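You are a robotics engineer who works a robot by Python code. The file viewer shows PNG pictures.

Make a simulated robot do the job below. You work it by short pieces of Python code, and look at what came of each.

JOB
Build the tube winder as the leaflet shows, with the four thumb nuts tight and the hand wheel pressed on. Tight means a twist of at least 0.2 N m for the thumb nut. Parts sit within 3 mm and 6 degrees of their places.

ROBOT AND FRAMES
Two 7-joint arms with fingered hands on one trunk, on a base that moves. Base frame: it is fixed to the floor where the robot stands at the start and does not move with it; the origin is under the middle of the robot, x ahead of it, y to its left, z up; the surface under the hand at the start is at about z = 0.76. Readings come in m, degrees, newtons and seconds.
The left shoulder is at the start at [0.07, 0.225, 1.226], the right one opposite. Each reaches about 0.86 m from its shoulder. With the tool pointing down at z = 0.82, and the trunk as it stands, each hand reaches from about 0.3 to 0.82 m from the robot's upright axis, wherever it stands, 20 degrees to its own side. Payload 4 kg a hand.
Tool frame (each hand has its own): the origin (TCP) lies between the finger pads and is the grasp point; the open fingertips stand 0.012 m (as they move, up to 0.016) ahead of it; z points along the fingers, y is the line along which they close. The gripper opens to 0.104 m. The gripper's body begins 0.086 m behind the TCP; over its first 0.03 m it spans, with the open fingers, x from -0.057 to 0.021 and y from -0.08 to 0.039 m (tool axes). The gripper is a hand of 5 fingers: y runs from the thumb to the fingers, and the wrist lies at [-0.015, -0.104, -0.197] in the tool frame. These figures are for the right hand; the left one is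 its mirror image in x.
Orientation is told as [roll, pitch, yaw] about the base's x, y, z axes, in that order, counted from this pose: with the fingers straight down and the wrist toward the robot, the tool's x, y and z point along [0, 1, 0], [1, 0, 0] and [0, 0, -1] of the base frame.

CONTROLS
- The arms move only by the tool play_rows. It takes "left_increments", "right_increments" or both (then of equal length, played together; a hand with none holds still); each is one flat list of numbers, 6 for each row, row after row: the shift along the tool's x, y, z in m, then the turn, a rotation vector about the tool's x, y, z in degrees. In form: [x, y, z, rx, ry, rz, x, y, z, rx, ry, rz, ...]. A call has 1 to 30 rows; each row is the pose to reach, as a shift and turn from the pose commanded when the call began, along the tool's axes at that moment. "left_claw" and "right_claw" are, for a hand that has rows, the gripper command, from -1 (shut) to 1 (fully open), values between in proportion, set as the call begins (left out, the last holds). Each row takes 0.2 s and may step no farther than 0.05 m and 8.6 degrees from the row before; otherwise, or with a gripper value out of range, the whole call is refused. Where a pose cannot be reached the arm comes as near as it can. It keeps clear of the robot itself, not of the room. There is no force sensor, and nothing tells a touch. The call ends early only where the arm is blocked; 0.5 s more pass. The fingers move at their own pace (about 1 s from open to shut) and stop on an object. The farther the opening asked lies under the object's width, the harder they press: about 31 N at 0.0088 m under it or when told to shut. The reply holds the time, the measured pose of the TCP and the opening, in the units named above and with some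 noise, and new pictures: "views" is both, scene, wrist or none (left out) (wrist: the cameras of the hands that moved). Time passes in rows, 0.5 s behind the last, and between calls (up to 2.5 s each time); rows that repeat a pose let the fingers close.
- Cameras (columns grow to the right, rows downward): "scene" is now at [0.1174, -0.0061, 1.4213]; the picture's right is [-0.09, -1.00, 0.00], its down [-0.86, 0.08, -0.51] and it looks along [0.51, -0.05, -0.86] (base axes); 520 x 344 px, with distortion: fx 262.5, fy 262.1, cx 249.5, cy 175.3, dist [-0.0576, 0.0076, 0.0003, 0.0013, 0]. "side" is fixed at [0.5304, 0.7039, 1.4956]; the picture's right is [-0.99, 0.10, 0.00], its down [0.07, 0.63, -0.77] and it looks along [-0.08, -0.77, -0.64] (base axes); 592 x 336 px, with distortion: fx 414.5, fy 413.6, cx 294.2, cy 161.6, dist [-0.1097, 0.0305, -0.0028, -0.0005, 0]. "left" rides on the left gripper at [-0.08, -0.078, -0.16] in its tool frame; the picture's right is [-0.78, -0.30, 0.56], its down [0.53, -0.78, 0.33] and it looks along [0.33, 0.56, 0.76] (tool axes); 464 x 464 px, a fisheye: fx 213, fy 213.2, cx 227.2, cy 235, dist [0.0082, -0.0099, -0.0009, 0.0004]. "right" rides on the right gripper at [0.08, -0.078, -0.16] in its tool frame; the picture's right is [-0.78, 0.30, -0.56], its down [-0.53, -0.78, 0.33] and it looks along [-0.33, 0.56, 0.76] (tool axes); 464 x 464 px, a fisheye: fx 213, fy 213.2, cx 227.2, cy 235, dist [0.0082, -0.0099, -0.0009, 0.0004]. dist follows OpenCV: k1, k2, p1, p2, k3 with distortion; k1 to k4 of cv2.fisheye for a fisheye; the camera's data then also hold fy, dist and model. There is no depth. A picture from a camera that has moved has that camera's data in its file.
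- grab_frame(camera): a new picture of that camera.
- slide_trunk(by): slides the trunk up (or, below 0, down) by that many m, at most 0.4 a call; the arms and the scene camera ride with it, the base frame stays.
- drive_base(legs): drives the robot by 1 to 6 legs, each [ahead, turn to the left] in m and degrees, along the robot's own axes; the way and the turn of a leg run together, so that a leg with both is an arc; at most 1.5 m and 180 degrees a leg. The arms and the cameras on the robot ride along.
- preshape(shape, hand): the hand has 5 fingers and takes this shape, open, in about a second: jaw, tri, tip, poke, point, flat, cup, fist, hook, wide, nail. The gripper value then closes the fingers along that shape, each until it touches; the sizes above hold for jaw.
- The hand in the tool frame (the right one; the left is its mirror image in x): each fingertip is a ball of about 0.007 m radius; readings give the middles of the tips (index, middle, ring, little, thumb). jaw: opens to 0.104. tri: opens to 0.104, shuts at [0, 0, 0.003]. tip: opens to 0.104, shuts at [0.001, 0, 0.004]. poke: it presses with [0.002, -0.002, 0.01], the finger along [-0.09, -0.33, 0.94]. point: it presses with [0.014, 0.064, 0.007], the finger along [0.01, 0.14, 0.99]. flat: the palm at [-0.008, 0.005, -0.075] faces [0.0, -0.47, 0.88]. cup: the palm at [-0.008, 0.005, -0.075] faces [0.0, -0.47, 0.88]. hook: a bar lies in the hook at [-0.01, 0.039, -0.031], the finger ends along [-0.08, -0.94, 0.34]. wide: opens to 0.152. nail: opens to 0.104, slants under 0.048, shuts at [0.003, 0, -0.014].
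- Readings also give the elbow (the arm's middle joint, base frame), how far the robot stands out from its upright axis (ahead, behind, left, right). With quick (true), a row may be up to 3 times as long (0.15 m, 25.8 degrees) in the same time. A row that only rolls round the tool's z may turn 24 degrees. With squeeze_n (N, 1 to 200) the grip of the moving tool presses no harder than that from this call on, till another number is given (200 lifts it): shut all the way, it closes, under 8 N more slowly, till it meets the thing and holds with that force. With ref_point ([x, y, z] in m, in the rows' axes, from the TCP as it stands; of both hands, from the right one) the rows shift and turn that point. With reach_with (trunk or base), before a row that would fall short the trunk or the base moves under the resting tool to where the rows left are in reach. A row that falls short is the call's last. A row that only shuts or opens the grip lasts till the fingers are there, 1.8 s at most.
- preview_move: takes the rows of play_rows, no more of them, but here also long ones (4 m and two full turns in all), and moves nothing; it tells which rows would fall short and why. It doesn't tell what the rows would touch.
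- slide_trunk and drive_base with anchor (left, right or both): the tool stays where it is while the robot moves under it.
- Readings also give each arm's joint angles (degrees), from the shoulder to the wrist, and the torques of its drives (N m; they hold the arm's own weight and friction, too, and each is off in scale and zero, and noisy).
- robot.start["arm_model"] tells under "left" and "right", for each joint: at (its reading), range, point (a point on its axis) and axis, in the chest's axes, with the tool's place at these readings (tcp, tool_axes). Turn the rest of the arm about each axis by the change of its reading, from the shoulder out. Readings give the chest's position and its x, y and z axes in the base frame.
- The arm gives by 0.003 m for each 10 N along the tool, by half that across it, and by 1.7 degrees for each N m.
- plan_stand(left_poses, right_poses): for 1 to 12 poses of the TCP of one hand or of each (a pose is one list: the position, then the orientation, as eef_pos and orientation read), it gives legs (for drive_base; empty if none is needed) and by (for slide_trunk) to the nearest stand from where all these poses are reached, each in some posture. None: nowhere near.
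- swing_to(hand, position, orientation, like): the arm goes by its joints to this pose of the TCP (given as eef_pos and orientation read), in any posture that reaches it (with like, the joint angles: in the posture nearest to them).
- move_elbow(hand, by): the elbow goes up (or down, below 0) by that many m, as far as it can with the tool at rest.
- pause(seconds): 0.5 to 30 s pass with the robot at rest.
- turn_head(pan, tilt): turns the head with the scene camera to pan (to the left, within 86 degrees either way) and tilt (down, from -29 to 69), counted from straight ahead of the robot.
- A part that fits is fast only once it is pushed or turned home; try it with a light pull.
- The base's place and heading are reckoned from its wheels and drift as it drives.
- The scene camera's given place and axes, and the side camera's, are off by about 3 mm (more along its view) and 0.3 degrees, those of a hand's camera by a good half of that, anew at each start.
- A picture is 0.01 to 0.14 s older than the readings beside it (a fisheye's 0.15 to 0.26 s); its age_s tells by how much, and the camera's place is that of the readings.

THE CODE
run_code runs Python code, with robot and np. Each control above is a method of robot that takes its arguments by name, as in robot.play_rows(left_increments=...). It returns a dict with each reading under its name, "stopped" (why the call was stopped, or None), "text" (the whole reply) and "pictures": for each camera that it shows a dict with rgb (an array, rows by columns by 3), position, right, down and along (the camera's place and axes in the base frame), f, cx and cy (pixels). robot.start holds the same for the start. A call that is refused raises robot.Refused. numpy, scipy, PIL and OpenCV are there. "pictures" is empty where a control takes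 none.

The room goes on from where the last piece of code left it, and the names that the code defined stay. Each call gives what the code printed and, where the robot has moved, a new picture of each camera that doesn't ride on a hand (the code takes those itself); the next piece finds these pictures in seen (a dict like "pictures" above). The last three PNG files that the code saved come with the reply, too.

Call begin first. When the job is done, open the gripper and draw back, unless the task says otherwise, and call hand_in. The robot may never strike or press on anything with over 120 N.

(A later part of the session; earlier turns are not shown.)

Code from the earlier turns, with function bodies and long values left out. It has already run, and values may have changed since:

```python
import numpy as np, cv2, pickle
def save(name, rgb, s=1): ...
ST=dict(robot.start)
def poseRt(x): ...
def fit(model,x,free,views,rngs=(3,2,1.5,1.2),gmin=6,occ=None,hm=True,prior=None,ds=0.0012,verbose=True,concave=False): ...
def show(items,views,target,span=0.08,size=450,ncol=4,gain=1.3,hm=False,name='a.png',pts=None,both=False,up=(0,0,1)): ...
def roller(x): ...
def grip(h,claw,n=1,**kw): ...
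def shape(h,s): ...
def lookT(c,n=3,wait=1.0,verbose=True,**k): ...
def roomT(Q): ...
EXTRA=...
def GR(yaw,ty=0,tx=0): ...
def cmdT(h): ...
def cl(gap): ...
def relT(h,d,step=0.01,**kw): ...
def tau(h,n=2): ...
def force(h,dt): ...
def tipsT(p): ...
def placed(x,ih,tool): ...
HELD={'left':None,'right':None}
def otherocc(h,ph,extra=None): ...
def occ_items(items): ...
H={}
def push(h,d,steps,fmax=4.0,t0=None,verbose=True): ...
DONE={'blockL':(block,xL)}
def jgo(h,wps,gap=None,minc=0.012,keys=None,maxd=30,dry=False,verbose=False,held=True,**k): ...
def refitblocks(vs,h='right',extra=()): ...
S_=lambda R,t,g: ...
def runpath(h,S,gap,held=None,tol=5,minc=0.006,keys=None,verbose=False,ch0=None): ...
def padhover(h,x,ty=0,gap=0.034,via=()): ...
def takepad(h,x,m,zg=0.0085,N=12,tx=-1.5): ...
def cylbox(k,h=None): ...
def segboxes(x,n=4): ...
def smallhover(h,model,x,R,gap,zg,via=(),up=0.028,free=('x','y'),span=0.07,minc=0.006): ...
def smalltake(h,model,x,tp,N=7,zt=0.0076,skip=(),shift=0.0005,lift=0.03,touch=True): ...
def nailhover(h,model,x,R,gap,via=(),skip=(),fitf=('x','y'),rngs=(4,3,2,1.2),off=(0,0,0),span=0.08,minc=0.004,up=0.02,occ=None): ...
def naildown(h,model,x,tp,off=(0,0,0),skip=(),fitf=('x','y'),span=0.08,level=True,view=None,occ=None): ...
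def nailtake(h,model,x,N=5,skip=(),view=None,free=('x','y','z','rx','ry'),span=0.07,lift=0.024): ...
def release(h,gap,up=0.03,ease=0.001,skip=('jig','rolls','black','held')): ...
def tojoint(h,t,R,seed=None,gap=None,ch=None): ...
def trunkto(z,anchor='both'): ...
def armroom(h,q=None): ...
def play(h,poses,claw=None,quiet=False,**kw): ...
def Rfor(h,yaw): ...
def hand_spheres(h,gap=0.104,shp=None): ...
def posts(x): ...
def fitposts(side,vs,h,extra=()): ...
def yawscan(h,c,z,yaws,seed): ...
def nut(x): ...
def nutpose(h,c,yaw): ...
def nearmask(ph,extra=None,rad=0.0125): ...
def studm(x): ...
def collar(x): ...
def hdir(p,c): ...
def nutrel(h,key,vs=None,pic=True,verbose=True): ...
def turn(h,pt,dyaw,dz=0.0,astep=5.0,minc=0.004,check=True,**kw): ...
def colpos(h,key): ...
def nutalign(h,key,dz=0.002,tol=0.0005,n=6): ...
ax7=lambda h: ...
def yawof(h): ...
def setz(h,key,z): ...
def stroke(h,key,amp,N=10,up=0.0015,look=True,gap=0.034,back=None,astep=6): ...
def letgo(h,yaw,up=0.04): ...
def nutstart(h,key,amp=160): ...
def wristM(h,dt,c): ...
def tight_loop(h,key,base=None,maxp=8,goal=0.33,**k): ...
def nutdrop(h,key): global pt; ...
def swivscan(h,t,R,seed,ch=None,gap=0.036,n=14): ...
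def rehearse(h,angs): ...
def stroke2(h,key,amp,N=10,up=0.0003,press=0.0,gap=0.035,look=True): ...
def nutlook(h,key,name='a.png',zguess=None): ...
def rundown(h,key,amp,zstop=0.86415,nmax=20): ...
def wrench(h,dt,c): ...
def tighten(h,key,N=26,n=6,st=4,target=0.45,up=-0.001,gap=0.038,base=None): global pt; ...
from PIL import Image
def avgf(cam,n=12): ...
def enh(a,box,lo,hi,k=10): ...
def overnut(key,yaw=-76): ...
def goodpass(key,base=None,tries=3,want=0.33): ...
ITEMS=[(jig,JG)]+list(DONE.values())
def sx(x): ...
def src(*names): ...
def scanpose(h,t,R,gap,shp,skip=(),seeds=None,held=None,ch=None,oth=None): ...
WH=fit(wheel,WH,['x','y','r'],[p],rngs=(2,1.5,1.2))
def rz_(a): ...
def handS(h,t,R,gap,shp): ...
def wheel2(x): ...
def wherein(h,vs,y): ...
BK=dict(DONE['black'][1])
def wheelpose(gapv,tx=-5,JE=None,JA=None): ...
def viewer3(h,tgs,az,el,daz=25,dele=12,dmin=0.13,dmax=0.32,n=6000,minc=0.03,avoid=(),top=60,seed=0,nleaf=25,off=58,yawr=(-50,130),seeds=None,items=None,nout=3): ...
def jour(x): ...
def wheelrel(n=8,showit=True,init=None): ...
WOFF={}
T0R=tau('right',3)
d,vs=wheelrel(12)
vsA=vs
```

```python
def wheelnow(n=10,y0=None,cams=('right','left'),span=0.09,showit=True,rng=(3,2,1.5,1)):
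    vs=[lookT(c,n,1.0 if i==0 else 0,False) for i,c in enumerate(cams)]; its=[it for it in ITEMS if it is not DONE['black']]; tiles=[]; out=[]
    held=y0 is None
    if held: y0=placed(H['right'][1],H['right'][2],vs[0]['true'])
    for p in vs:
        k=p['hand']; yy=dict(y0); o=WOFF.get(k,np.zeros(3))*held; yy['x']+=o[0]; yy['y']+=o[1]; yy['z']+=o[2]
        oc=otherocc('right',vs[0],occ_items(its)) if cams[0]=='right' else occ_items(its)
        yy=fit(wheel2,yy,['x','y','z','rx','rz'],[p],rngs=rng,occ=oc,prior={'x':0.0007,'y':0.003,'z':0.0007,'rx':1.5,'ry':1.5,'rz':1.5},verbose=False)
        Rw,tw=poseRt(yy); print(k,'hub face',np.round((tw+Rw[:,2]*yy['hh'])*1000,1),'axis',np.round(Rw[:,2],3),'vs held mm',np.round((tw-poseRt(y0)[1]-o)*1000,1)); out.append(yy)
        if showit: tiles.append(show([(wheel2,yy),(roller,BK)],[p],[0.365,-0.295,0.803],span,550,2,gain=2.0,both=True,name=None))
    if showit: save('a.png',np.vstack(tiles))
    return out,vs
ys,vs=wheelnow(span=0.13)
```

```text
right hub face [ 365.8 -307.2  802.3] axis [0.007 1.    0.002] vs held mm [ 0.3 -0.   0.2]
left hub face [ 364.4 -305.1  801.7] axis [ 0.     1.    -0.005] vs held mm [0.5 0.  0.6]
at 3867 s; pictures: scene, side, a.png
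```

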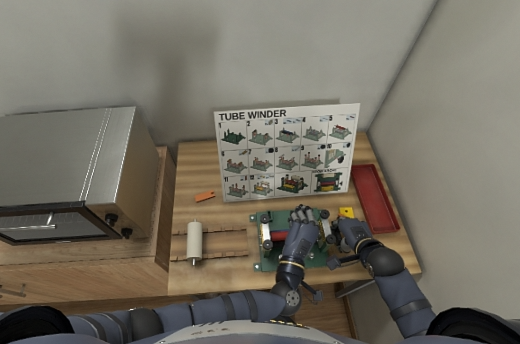

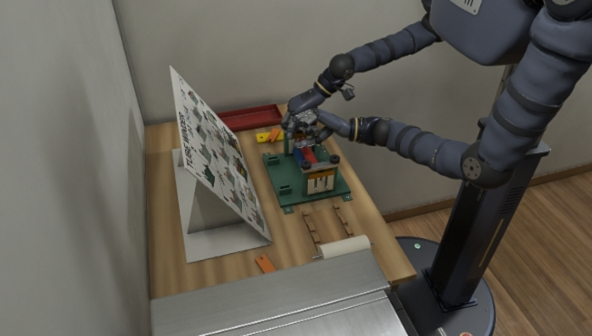

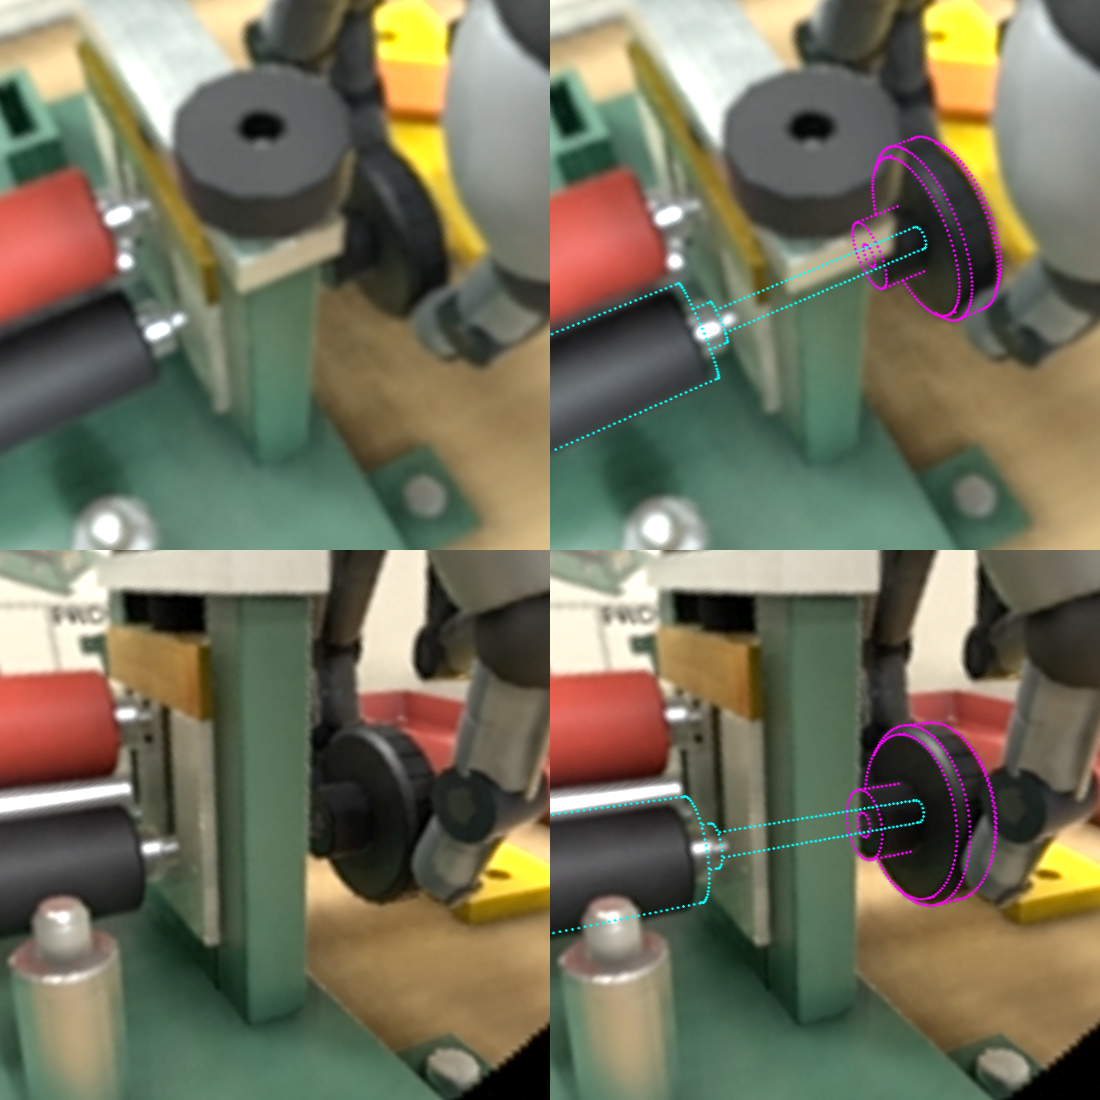

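```python
def rollnow(vs,x=None):
    its=[it for it in ITEMS if it is not DONE['black']]; out=[]
    for p in vs:
        def oc(p,Pw,Pl): return (Pw[:,1]>-0.272)&occ_items(its)(p,Pw,Pl)&otherocc('right',vs[0])(p,Pw,Pl)&otherocc('left',vs[1])(p,Pw,Pl)
        b=fit(roller,x or BK,['x','y','z'],[p],rngs=(5,3,2,1.2),occ=oc,prior={'x':0.0007,'y':0.005,'z':0.0007},verbose=False); out.append(b)
        print(p['hand'],'roller',np.round(poseRt(b)[1]*1000,1))
    return out
print('before'); bA=rollnow(vsA)
print('now'); bB=rollnow(vs,dict(BK,y=BK['y']+0.002))
ok,tot=push('right',[0,1,0],[0.001]*4,fmax=8.0,t0=T0R)
ys,vs=wheelnow(span=0.13); bB=rollnow(vs,dict(BK,y=BK['y']+0.002)); wherein('right',vs,ys[0])
```

```text
before
right roller [ 364.2 -199.   801.7]
left roller [ 364.9 -197.9  802.8]
now
right roller [ 364.3 -195.6  802.1]
left roller [ 365.1 -194.6  803.1]
  1.0 mm F [ 0.8  5.9 -0. ] lag [ 0.3 -1.3  0.8] gap 0.0355
  2.0 mm F [1.4 7.5 0. ] lag [ 0.3 -2.1  0.8] gap 0.0355
  3.0 mm F [ 1.7  8.1 -2. ] lag [ 0.4 -3.   0.6] gap 0.0356
right hub face [ 365.9 -307.1  802.3] axis [0.009 1.    0.001] vs held mm [ 0.3 -0.6  0.2]
left hub face [ 364.4 -305.   801.7] axis [ 0.001  1.    -0.009] vs held mm [ 0.5 -0.6  0.7]
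right roller [ 364.4 -195.3  802.1]
left roller [ 365.1 -194.6  803. ]
tips axial [15.4 -3.9  5.5] radial [20.2 24.  27.9] disc centre in tool [-0.2  2.6  0. ] axis [1.    0.007 0.002]
at 3880 s; pictures: scene, side, a.png
```

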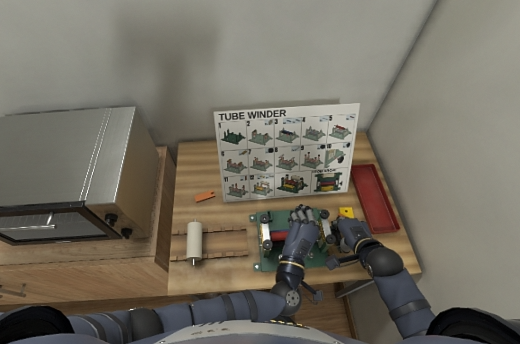

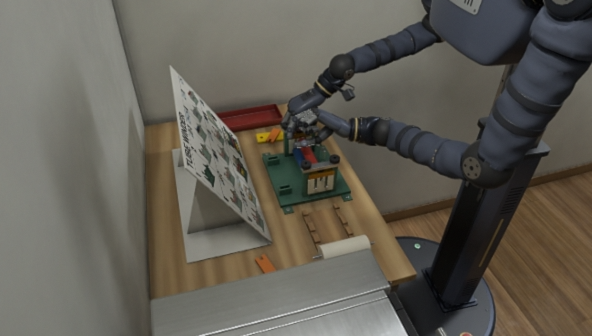

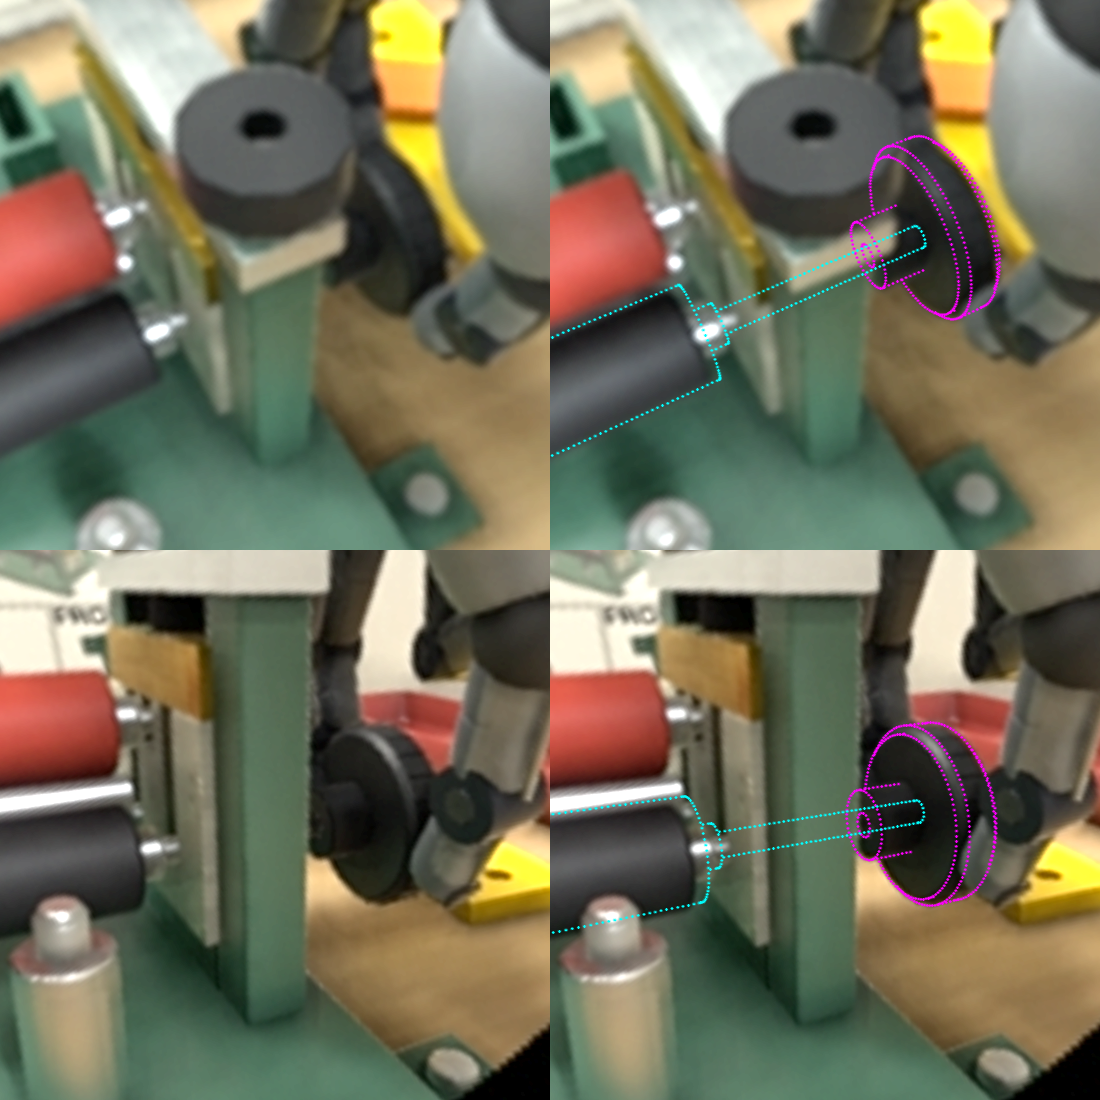

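```python
relT('right',[0,-0.003,0],minc=-0.03,skip=('black',),quiet=True)
print(np.round(force('right',tau('right',2)-T0R),1))
ok,tot=push('right',[0,-1,0],[0.001]*4,fmax=5.0,t0=T0R)
ys,vs=wheelnow(span=0.13); bB=rollnow(vs,dict(BK,y=BK['y']+0.001)); wherein('right',vs,ys[0])
```

```text
[ 1.1  5.5 -1.3]
  1.0 mm F [ 2.5  3.8 -2. ] lag [0.4 0.5 0.5] gap 0.0356
  2.0 mm F [ 2.4  1.3 -0.3] lag [ 0.   0.3 -0.8] gap 0.0362
  3.0 mm F [ 1.  -1.4 -0.3] lag [0.3 0.9 1.3] gap 0.0359
  4.0 mm F [ 1.8 -1.7 -1.8] lag [ 0.3  2.  -0.3] gap 0.0359
right hub face [ 365.7 -308.1  802.1] axis [0.004 1.    0.002] vs held mm [0.3 0.8 0.1]
left hub face [ 364.4 -306.4  801.8] axis [ 0.003  1.    -0.001] vs held mm [0.6 0.5 0.8]
right roller [ 364.4 -196.3  801.9]
left roller [ 365.1 -195.8  803.1]
tips axial [14.2 -4.6  5.6] radial [20.3 22.9 27.8] disc centre in tool [1.2 2.6 0.1] axis [1.    0.006 0.004]
at 3896 s; pictures: scene, side, a.png
```

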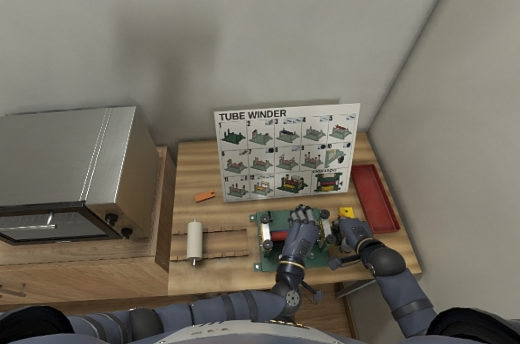

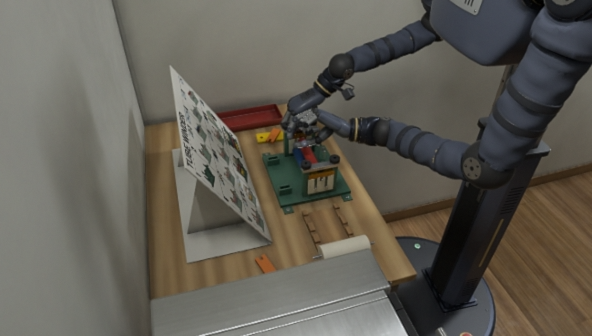

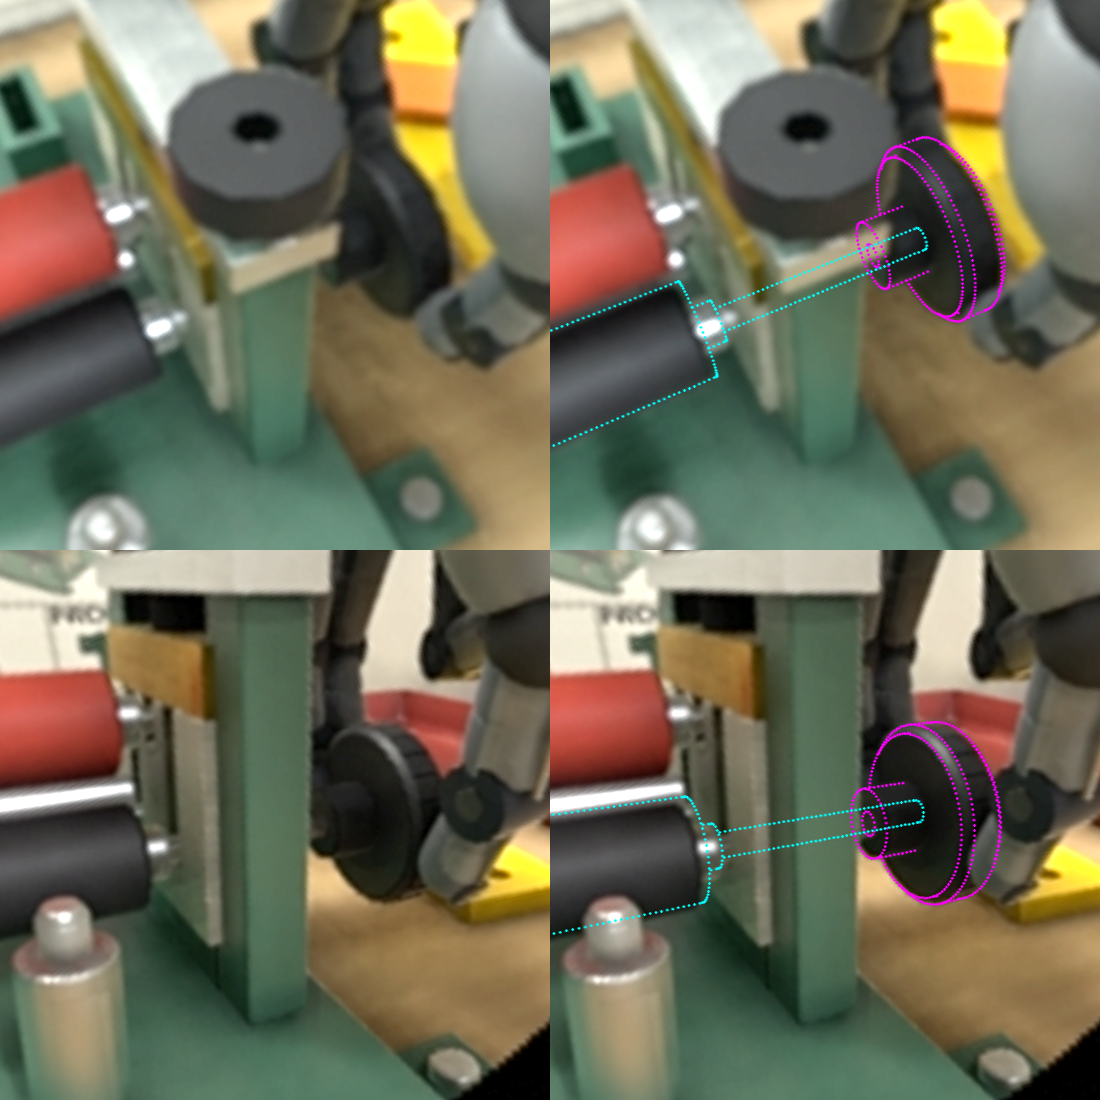

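```python
relT('right',[0,0.001,0],minc=-0.03,skip=('black',),quiet=True)
grip('right',cl(0.058),3); HELD['right']=None; WY=dict(ys[0]); H['right']=None
relT('right',[0,-0.004,0.045],step=0.008,minc=-0.01,skip=('black',),quiet=True)
EXTRA['wheel']=[([0.342,-0.332,0.779],[0.388,-0.317,0.826]),([0.356,-0.32,0.793],[0.374,-0.305,0.812])]
ys,vs=wheelnow(span=0.13,y0=WY); bB=rollnow(vs,dict(BK,y=BK['y']+0.001))
rs=np.random.RandomState(1); S=hand_spheres('right',0.0,'tip'); cands=[]
PK=np.array([0.002,-0.002,0.003]); WC=np.array([0.365,-0.3305-0.007,0.8022])
for i in range(20000):
    R=GR(rs.uniform(-70,70),rs.uniform(20,90),rs.uniform(-70,30)); f=R[1]  # +v in tool axes
    if abs(f[0])>0.35 or f[2]<0.6 or f[1]>0.2: continue
    t=WC-R@PK; C=S[:,:3]@R.T+t; d=roomT(C); dw=(d.pop('wheel')-S[:,3]); d.pop('black')
    far=np.linalg.norm(S[:,:3]-PK,axis=1)>0.025
    c=min(min((v-S[:,3]).min() for v in d.values()),dw[far].min()+0.008)
    if c>0.012: cands.append((f@[-0.09,-0.33,0.94]-0.5*abs(f[0]+0.05),c,R,f))
cands.sort(key=lambda c:-c[0]); print(len(cands))
good=[]
for sc,c,R,f in cands[:60:4]:
    b=scanpose('right',WC-R@PK,R,0.0,'tip',skip=('wheel','black'),seeds=[ST['right_joint angles'],[-20,10,18,85,100,-48,-70]])
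    print(round(sc,2),round(c*1000),np.round(f,2),np.round(R[:,2],2),None if b is None else (np.round(b[1]),b[2],b[3]))
    good.append((R,b))
```

```text
right pos [ 0.4156 -0.2631  0.8023] ori [ 0.3 -5.1  9.7] err mm [1.  0.  0.6] deg [-0.1 -0.1  0.2] gap 0.0575 q [-26.0, 21.9, -6.3, 108.5, 8.8, -37.8, 12.4] elb [0.008, -0.3845, 1.0637] t 3901.2
right hub face [ 365.6 -308.5  802. ] axis [-0.004  1.    -0.003] vs held mm [ 0.1 -0.4 -0.1]
left hub face [ 365.1 -306.9  801.6] axis [-0.009  1.    -0.002] vs held mm [-0.3  1.2 -0.4]
right roller [ 364.3 -196.7  802.1]
left roller [ 365.1 -195.7  803.1]
88
0.84 12 [ 0.08 -0.68  0.73] [ 0.47  0.73 -0.5 ] (array([-27.,   8.,  16.,  96.,  58., -37.,  34.]), {'table': 12, 'jig': 35, 'plate': 18}, 31)
0.83 12 [ 0.06 -0.71  0.7 ] [ 0.49  0.7  -0.51] (array([-27.,   4.,  18.,  97.,  54., -38.,  35.]), {'table': 14, 'jig': 34, 'plate': 19}, 27)
0.82 14 [ 0.13 -0.66  0.74] [ 0.38  0.74 -0.55] (array([-26.,  11.,  14.,  98.,  51., -43.,  42.]), {'table': 17, 'jig': 35, 'plate': 19}, 34)
0.81 12 [ 0.15 -0.65  0.75] [ 0.43  0.75 -0.5 ] (array([-29.,  18.,   8.,  94.,  66., -30.,  33.]), {'table': 12, 'jig': 35, 'plate': 17}, 37)
0.8 13 [ 0.12 -0.69  0.72] [ 0.45  0.72 -0.54] (array([-27.,   6.,  18.,  97.,  54., -40.,  34.]), {'table': 15, 'jig': 35, 'plate': 20}, 29)
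0.79 14 [ 0.15 -0.67  0.73] [ 0.43  0.73 -0.53] (array([-28.,  14.,  11.,  96.,  58., -33.,  37.]), {'table': 15, 'jig': 35, 'plate': 19}, 37)
0.78 15 [ 0.18 -0.65  0.74] [ 0.38  0.74 -0.55] (array([-27.,  15.,  11.,  97.,  56., -37.,  37.]), {'table': 17, 'jig': 35, 'plate': 19}, 38)
0.76 13 [ 0.18 -0.69  0.7 ] [ 0.39  0.7  -0.6 ] (array([-25.,   3.,  20., 100.,  44., -47.,  35.]), {'table': 21, 'jig': 35, 'plate': 23}, 26)
0.74 14 [ 0.26 -0.57  0.78] [ 0.32  0.78 -0.53] (array([-27.,  22.,   6.,  93.,  71., -33.,  26.]), {'table': 15, 'jig': 35, 'tray': 43, 'plate': 14}, 39)
0.74 12 [ 0.19 -0.7   0.68] [ 0.41  0.68 -0.61] (array([-25.,   2.,  21., 100.,  45., -45.,  33.]), {'table': 21, 'jig': 35, 'plate': 23}, 25)
0.73 14 [ 0.28 -0.54  0.79] [ 0.3   0.79 -0.53] (array([-25.,  17.,  12.,  92.,  70., -40.,  19.]), {'table': 15, 'jig': 36, 'tray': 41, 'plate': 14}, 40)
0.72 13 [ 0.23 -0.67  0.71] [ 0.48  0.71 -0.52] (array([-30.,  26.,  -2.,  93.,  75., -13.,  26.]), {'table': 13, 'jig': 35, 'plate': 18}, 36)
0.71 15 [ 0.3  -0.56  0.77] [ 0.33  0.77 -0.55] (array([-26.,  16.,  12.,  92.,  71., -38.,  16.]), {'table': 15, 'jig': 36, 'tray': 43, 'plate': 15}, 39)
0.69 16 [ 0.31 -0.59  0.75] [ 0.34  0.75 -0.57] (array([-28.,  22.,   5.,  94.,  67., -29.,  27.]), {'table': 17, 'jig': 35, 'plate': 17}, 38)
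0.69 13 [ 0.35 -0.48  0.8 ] [ 0.25  0.8  -0.54] (array([-25.,  28.,   2.,  90.,  82., -32.,  15.]), {'table': 15, 'jig': 36, 'tray': 39, 'plate': 13}, 41)
at 3904 s; pictures: scene, side, a.png
```

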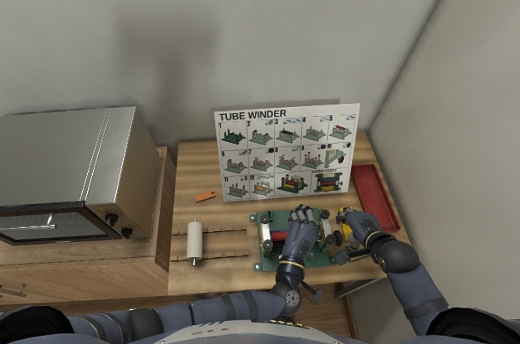

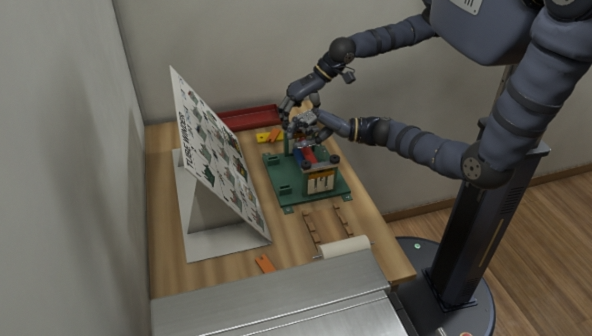

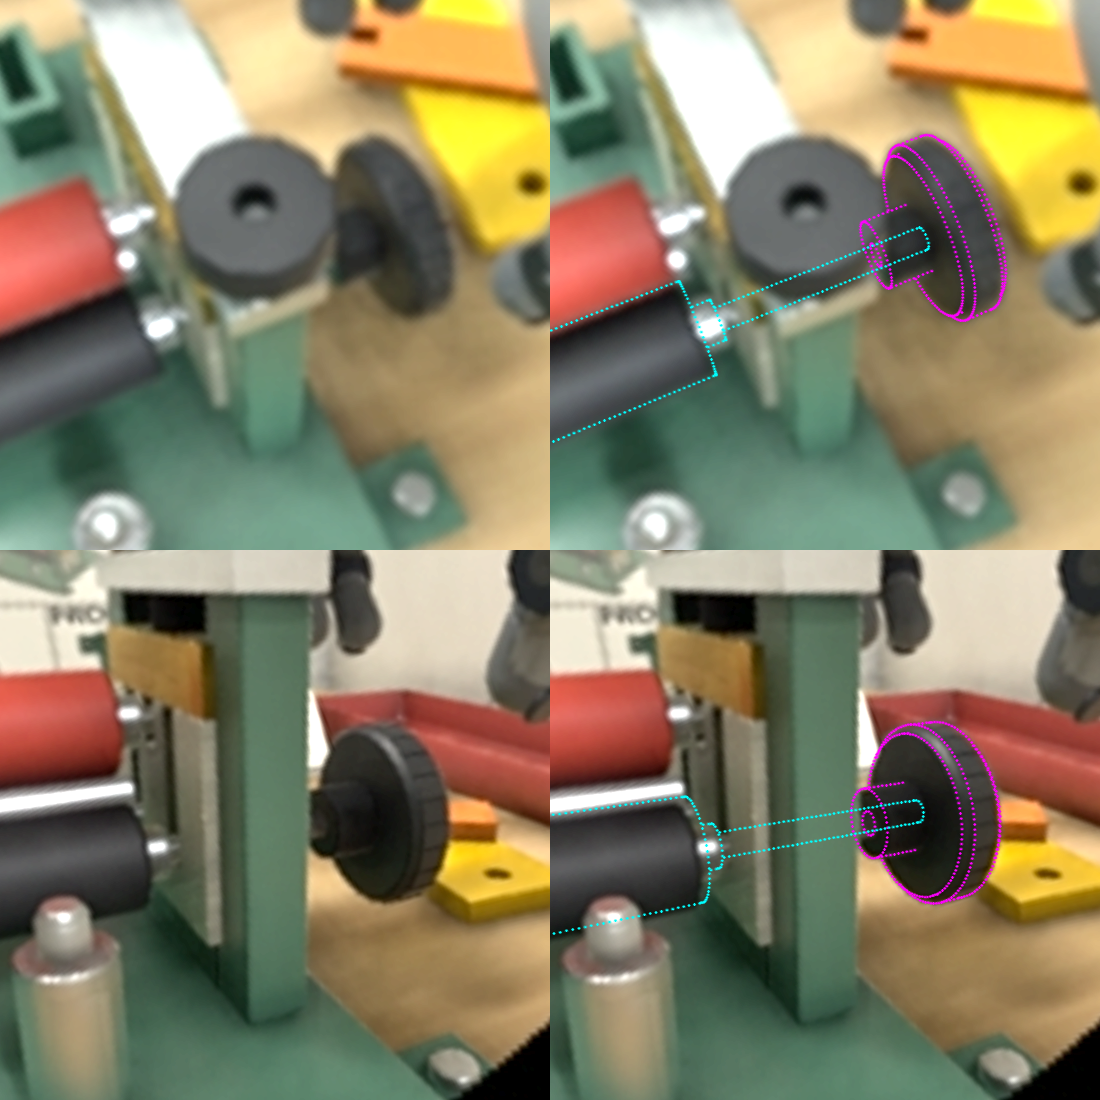

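```python
RP=good[2][0]; qP=good[2][1][1]
_hs1=hand_spheres
def hand_spheres(h,gap=0.104,shp=None):
    shp=shp or ST[h+'_shape']
    return _hs1(h,0.0,'tip') if shp=='poke' else _hs1(h,gap,shp)
jgo('right',[(np.array([0.37,-0.37,0.88]),GR(0,15,-10)),(WC-RP@PK+[0,-0.03,0.06],RP)])
shape('right','poke')
p=lookT('right',3); print(ST['right_shape'],ST['right_finger_gap'],np.round(p['tips']*1000,1))
pl=lookT('left',3,0)
Image.fromarray(np.hstack([np.clip(p['rgb']*1.3,0,255),np.clip(pl['rgb']*1.3,0,255)]).astype(np.uint8)).resize((1392,696)).save('v.png')
```

```text
path clearance mm {'jig': (19, 0), 'wheel': (14, 0)}
  end q [-27.  13.  21. 107.  51. -53.  47.] elbow [-0.068 -0.339  1.057] ik 0.0002
right at [ 0.363 -0.371  0.861] [ 50.7  29.6 -49.1] q [-27.7, 13.6, 20.2, 107.2, 51.2, -52.4, 47.4] chest 1.3497 {}
loc right 107 med 0.06 d [0.78 2.46 0.56] [-0.08  0.03 -0.15] tool-cmd(T) mm [0.54 2.09 0.62] [-0.    0.24 -0.21]
poke 0.0 [[  1.6   0.3   3. ]
 [ -9.   -4.8 -46.5]
 [-25.   -7.4 -55.2]
 [-37.2  -8.9 -62.3]
 [  6.4  -3.  -40.9]]
loc left 47 med 0.055 d [1.51 0.9  0.56] [-0.02  0.05  0.08] tool-cmd(T) mm [0.86 0.8  0.34] [-0.08  0.09  0.16]
at 3910 s; pictures: scene, side, v.png
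```

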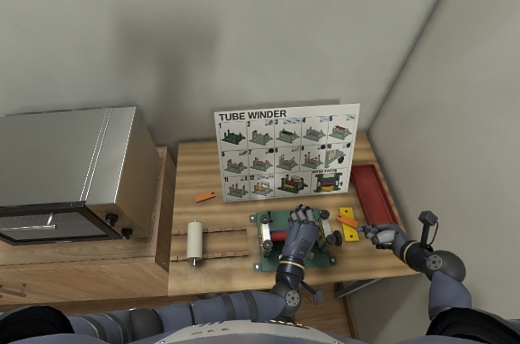

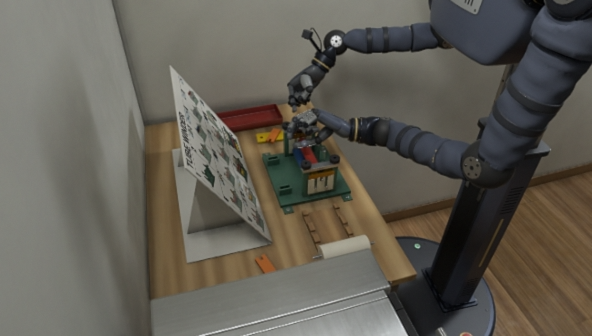

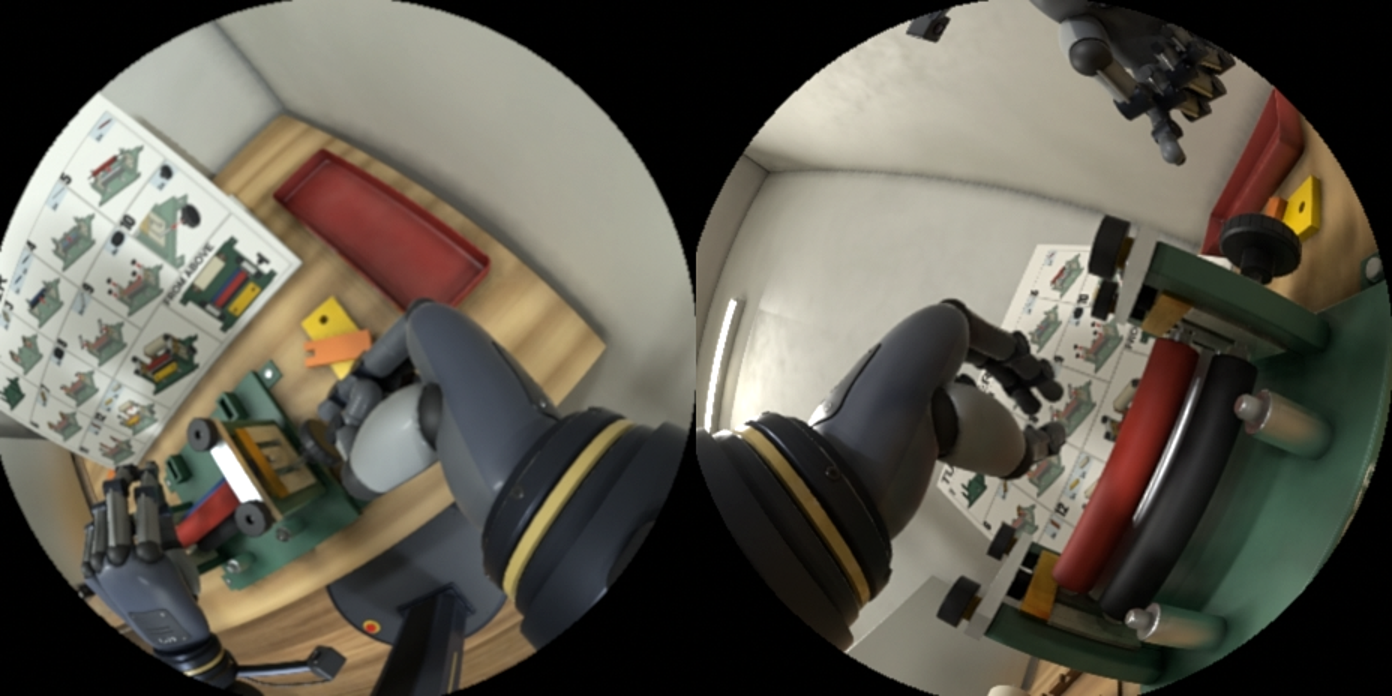

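```python
PK=np.array([0.0016,0.0003,0.003])
off=p['true'][0]-cmdT('right')[0]
WC=np.array([0.3655,-0.3318-0.007,0.8021])
jgo('right',[(WC-RP@PK-off+[0,-0.012,0.02],RP),(WC-RP@PK-off+[0,-0.007,0],RP)],minc=0.002)
ys,vs=wheelnow(span=0.13,y0=WY,showit=False); tp=tipsT(vs[0])[0]; print('tip',np.round(tp*1000,1),ST['right_joint angles'],armroom('right'))
show([(wheel2,ys[0])],vs,WC,0.10,550,2,gain=2.0,both=True,pts=[tp,poseRt(ys[0])[1]])
```

```text
path clearance mm {'table': (18, 4), 'plate': (20, 4), 'black': (15, 4), 'wheel': (4, 4)}
  end q [-26.  11.  16.  97.  52. -44.  40.] elbow [-0.058 -0.325  1.051] ik 0.0002
right at [ 0.362 -0.35   0.802] [ 50.6  29.5 -49.1] q [-25.6, 10.8, 16.0, 96.9, 52.1, -44.4, 40.1] chest 1.3497 {'table': 17, 'plate': 18, 'black': 14, 'wheel': 3}
right hub face [ 365.8 -308.   802.5] axis [-0.007  1.     0.006] vs held mm [0.4 0.1 0.2]
left hub face [ 365.  -306.9  801.7] axis [-0.01   1.    -0.001] vs held mm [-0.3  1.2 -0.4]
tip [ 366.3 -346.3  801.7] [-25.6, 10.7, 16.1, 97.1, 51.8, -44.5, 40.3] 0.14048098696732275
at 3912 s; pictures: scene, side, a.png
```

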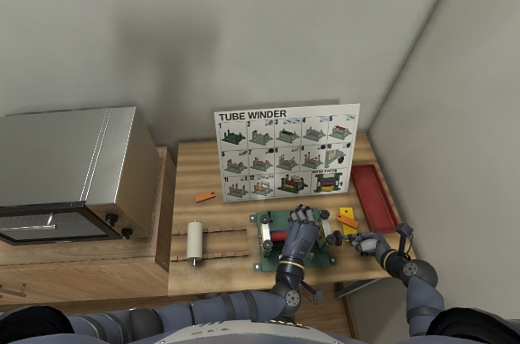

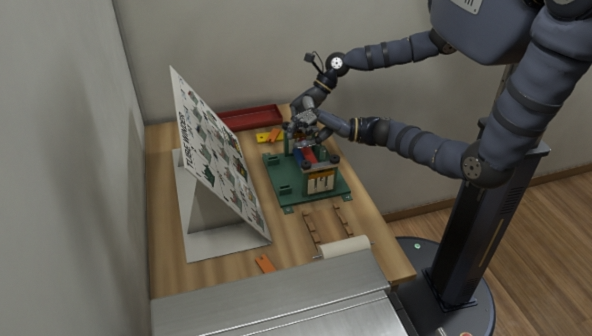

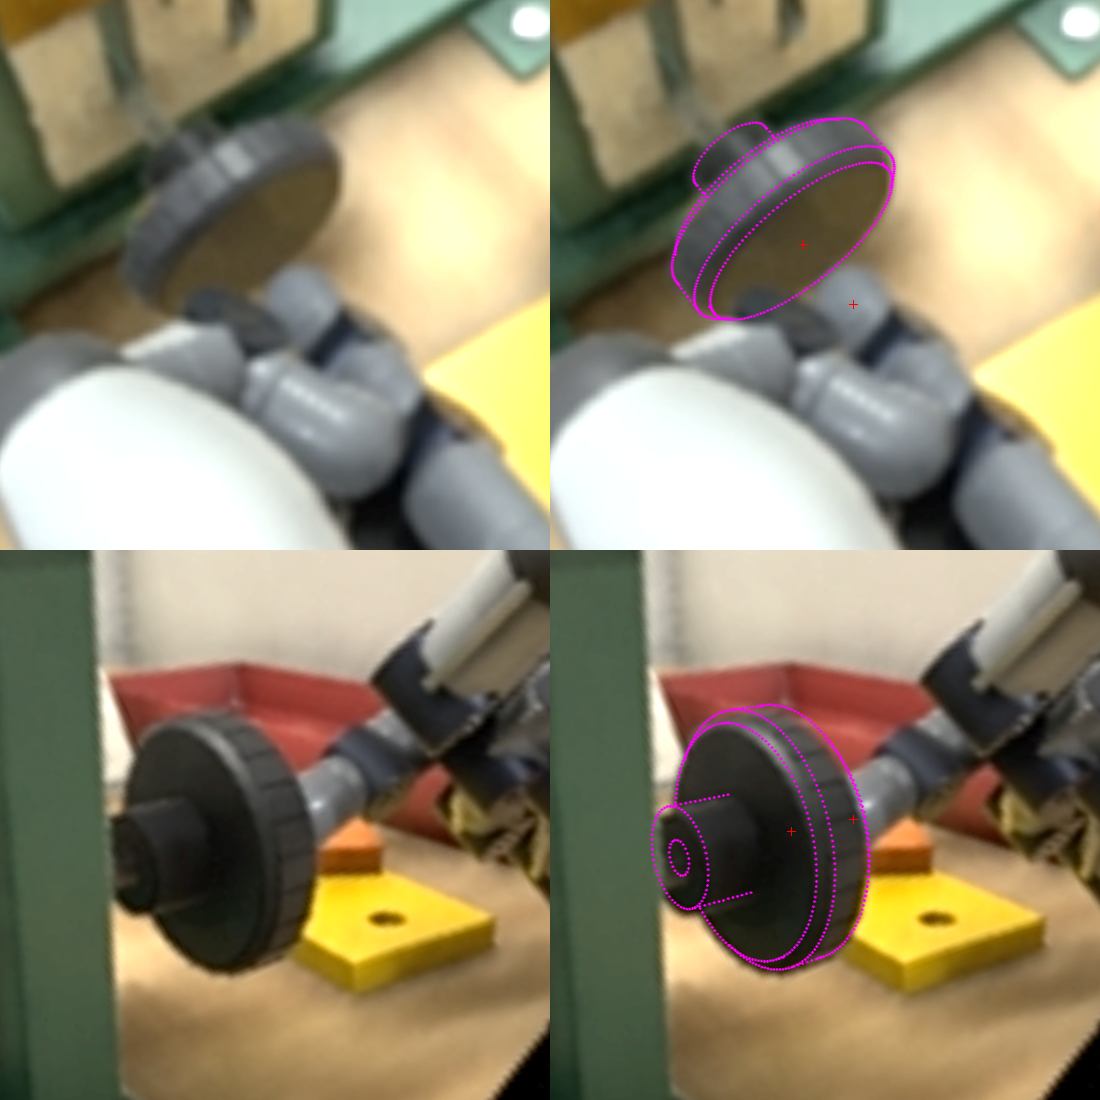

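```python
T0R=tau('right',3)
ok,tot=push('right',[0,1,0],[0.004,0.002,0.002]+[0.0015]*12,fmax=15.0,t0=T0R)
ys,vs=wheelnow(span=0.13,y0=dict(WY,y=WY['y']+0.001),showit=False); bB=rollnow(vs,dict(BK,y=BK['y']+0.002)); tp=tipsT(vs[0])[0]; print('tip',np.round(tp*1000,1))
show([(wheel2,ys[0])],vs,WC,0.10,550,2,gain=2.0,both=True,pts=[tp,poseRt(ys[0])[1]])
```

```text
4.0 mm F [-0.1 -0.3 -0.2] lag [-1.3  1.4  0.9] gap 0.0
  6.0 mm F [ 0.2 -0.3 -0.1] lag [-0.   0.6 -0.8] gap 0.0
  8.0 mm F [-0.2 -0.6  0.2] lag [1.1 0.3 1.6] gap 0.0
  9.5 mm F [-0.6  0.5  0.8] lag [-0.  -1.8  0.4] gap 0.0
  11.0 mm F [ 0.6  1.4 -0.8] lag [ 0.9 -1.   0.5] gap 0.0
  12.5 mm F [-0.8  2.5  0.5] lag [ 0.5 -0.6 -0.1] gap 0.0
  14.0 mm F [ 0.4  4.3 -0.4] lag [ 0.6 -2.   0.1] gap 0.0
  15.5 mm F [0.5 7.2 0.2] lag [-0.7 -3.5 -0.2] gap 0.0
  17.0 mm F [ 1.3  7.4 -0.8] lag [-0.7 -4.6 -0.1] gap 0.0
  18.5 mm F [ 1.9  9.8 -2.5] lag [-1.4 -6.3 -0.5] gap 0.0
  20.0 mm F [-0.3 12.5 -0.4] lag [-1.8 -7.9 -0.3] gap 0.0
  21.5 mm F [ 0.8 13.9 -1.8] lag [-2.  -8.9 -0.1] gap 0.0
  23.0 mm F [ 1.1 15.9 -1.7] lag [ -1.8 -10.6  -0.4] gap 0.0
right hub face [ 365.2 -306.3  802.2] axis [-0.007  1.     0.008] vs held mm [-0.2  0.7 -0.1]
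left hub face [ 364.6 -306.1  801.3] axis [-0.011  1.     0.001] vs held mm [-0.7  1.  -0.9]
right roller [ 363.9 -195.8  802.2]
left roller [ 364.5 -194.4  800.8]
tip [ 365.9 -334.2  802.7]
at 3936 s; pictures: scene, side, a.png
```

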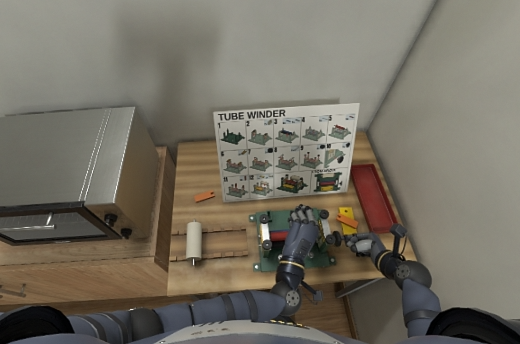

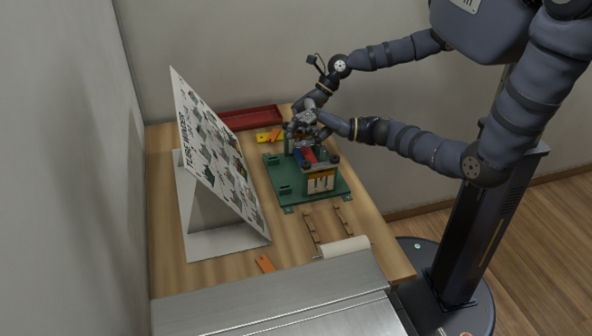

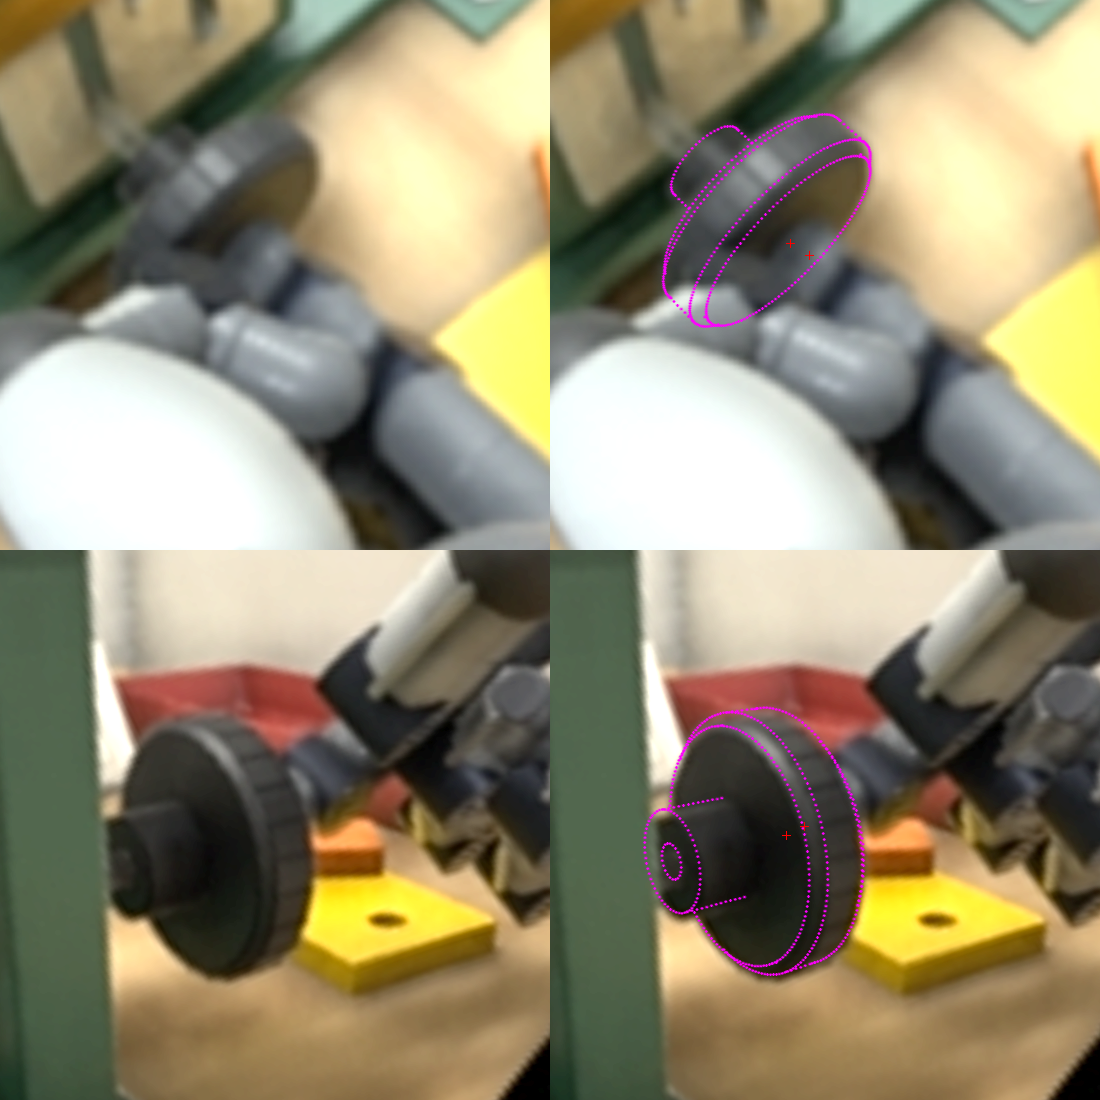

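```python
ys1=ys; vs1=vs
ok,tot2=push('right',[0,1,0],[0.002]*7,fmax=29.0,t0=T0R)
ys,vs=wheelnow(span=0.13,y0=dict(WY,y=WY['y']+0.001),showit=False); bB=rollnow(vs,dict(BK,y=BK['y']+0.002)); tp=tipsT(vs[0])[0]; print('tip',np.round(tp*1000,1))
a=show([],[vs1[1]],[0.365,-0.29,0.803],0.12,600,1,gain=2.0,name=None); b=show([],[vs[1]],[0.365,-0.29,0.803],0.12,600,1,gain=2.0,name=None)
save('a.png',np.hstack([a,b,np.clip(128+3*(a.astype(int)-b),0,255).astype(np.uint8)]))
```

```text
2.0 mm F [ 1.3 18.6 -1.1] lag [ -1.2 -10.4   1.1] gap 0.0
  4.0 mm F [ 1.3 22.1 -0.8] lag [ -1.7 -12.2   1.5] gap 0.0
  6.0 mm F [ 0.4 25.9 -0.3] lag [  0.4 -16.5   1. ] gap 0.0
  8.0 mm F [ 1.6 26.1 -3.7] lag [  0.9 -16.    1.7] gap 0.0
  10.0 mm F [ 2.3 28.5 -3.5] lag [  0.1 -17.9   2.4] gap 0.0
  12.0 mm F [ 0.5 33.7 -1. ] lag [  0.3 -21.3   2. ] gap 0.0
right hub face [ 365.6 -306.6  802.4] axis [-0.001  1.     0.009] vs held mm [0.1 0.5 0.1]
left hub face [ 365.1 -305.7  801.8] axis [-0.011  1.     0.002] vs held mm [-0.3  1.4 -0.4]
right roller [ 363.9 -195.8  802.2]
left roller [ 364.6 -194.4  801.3]
tip [ 368.8 -333.2  802.1]
at 3949 s; pictures: scene, side, a.png
```

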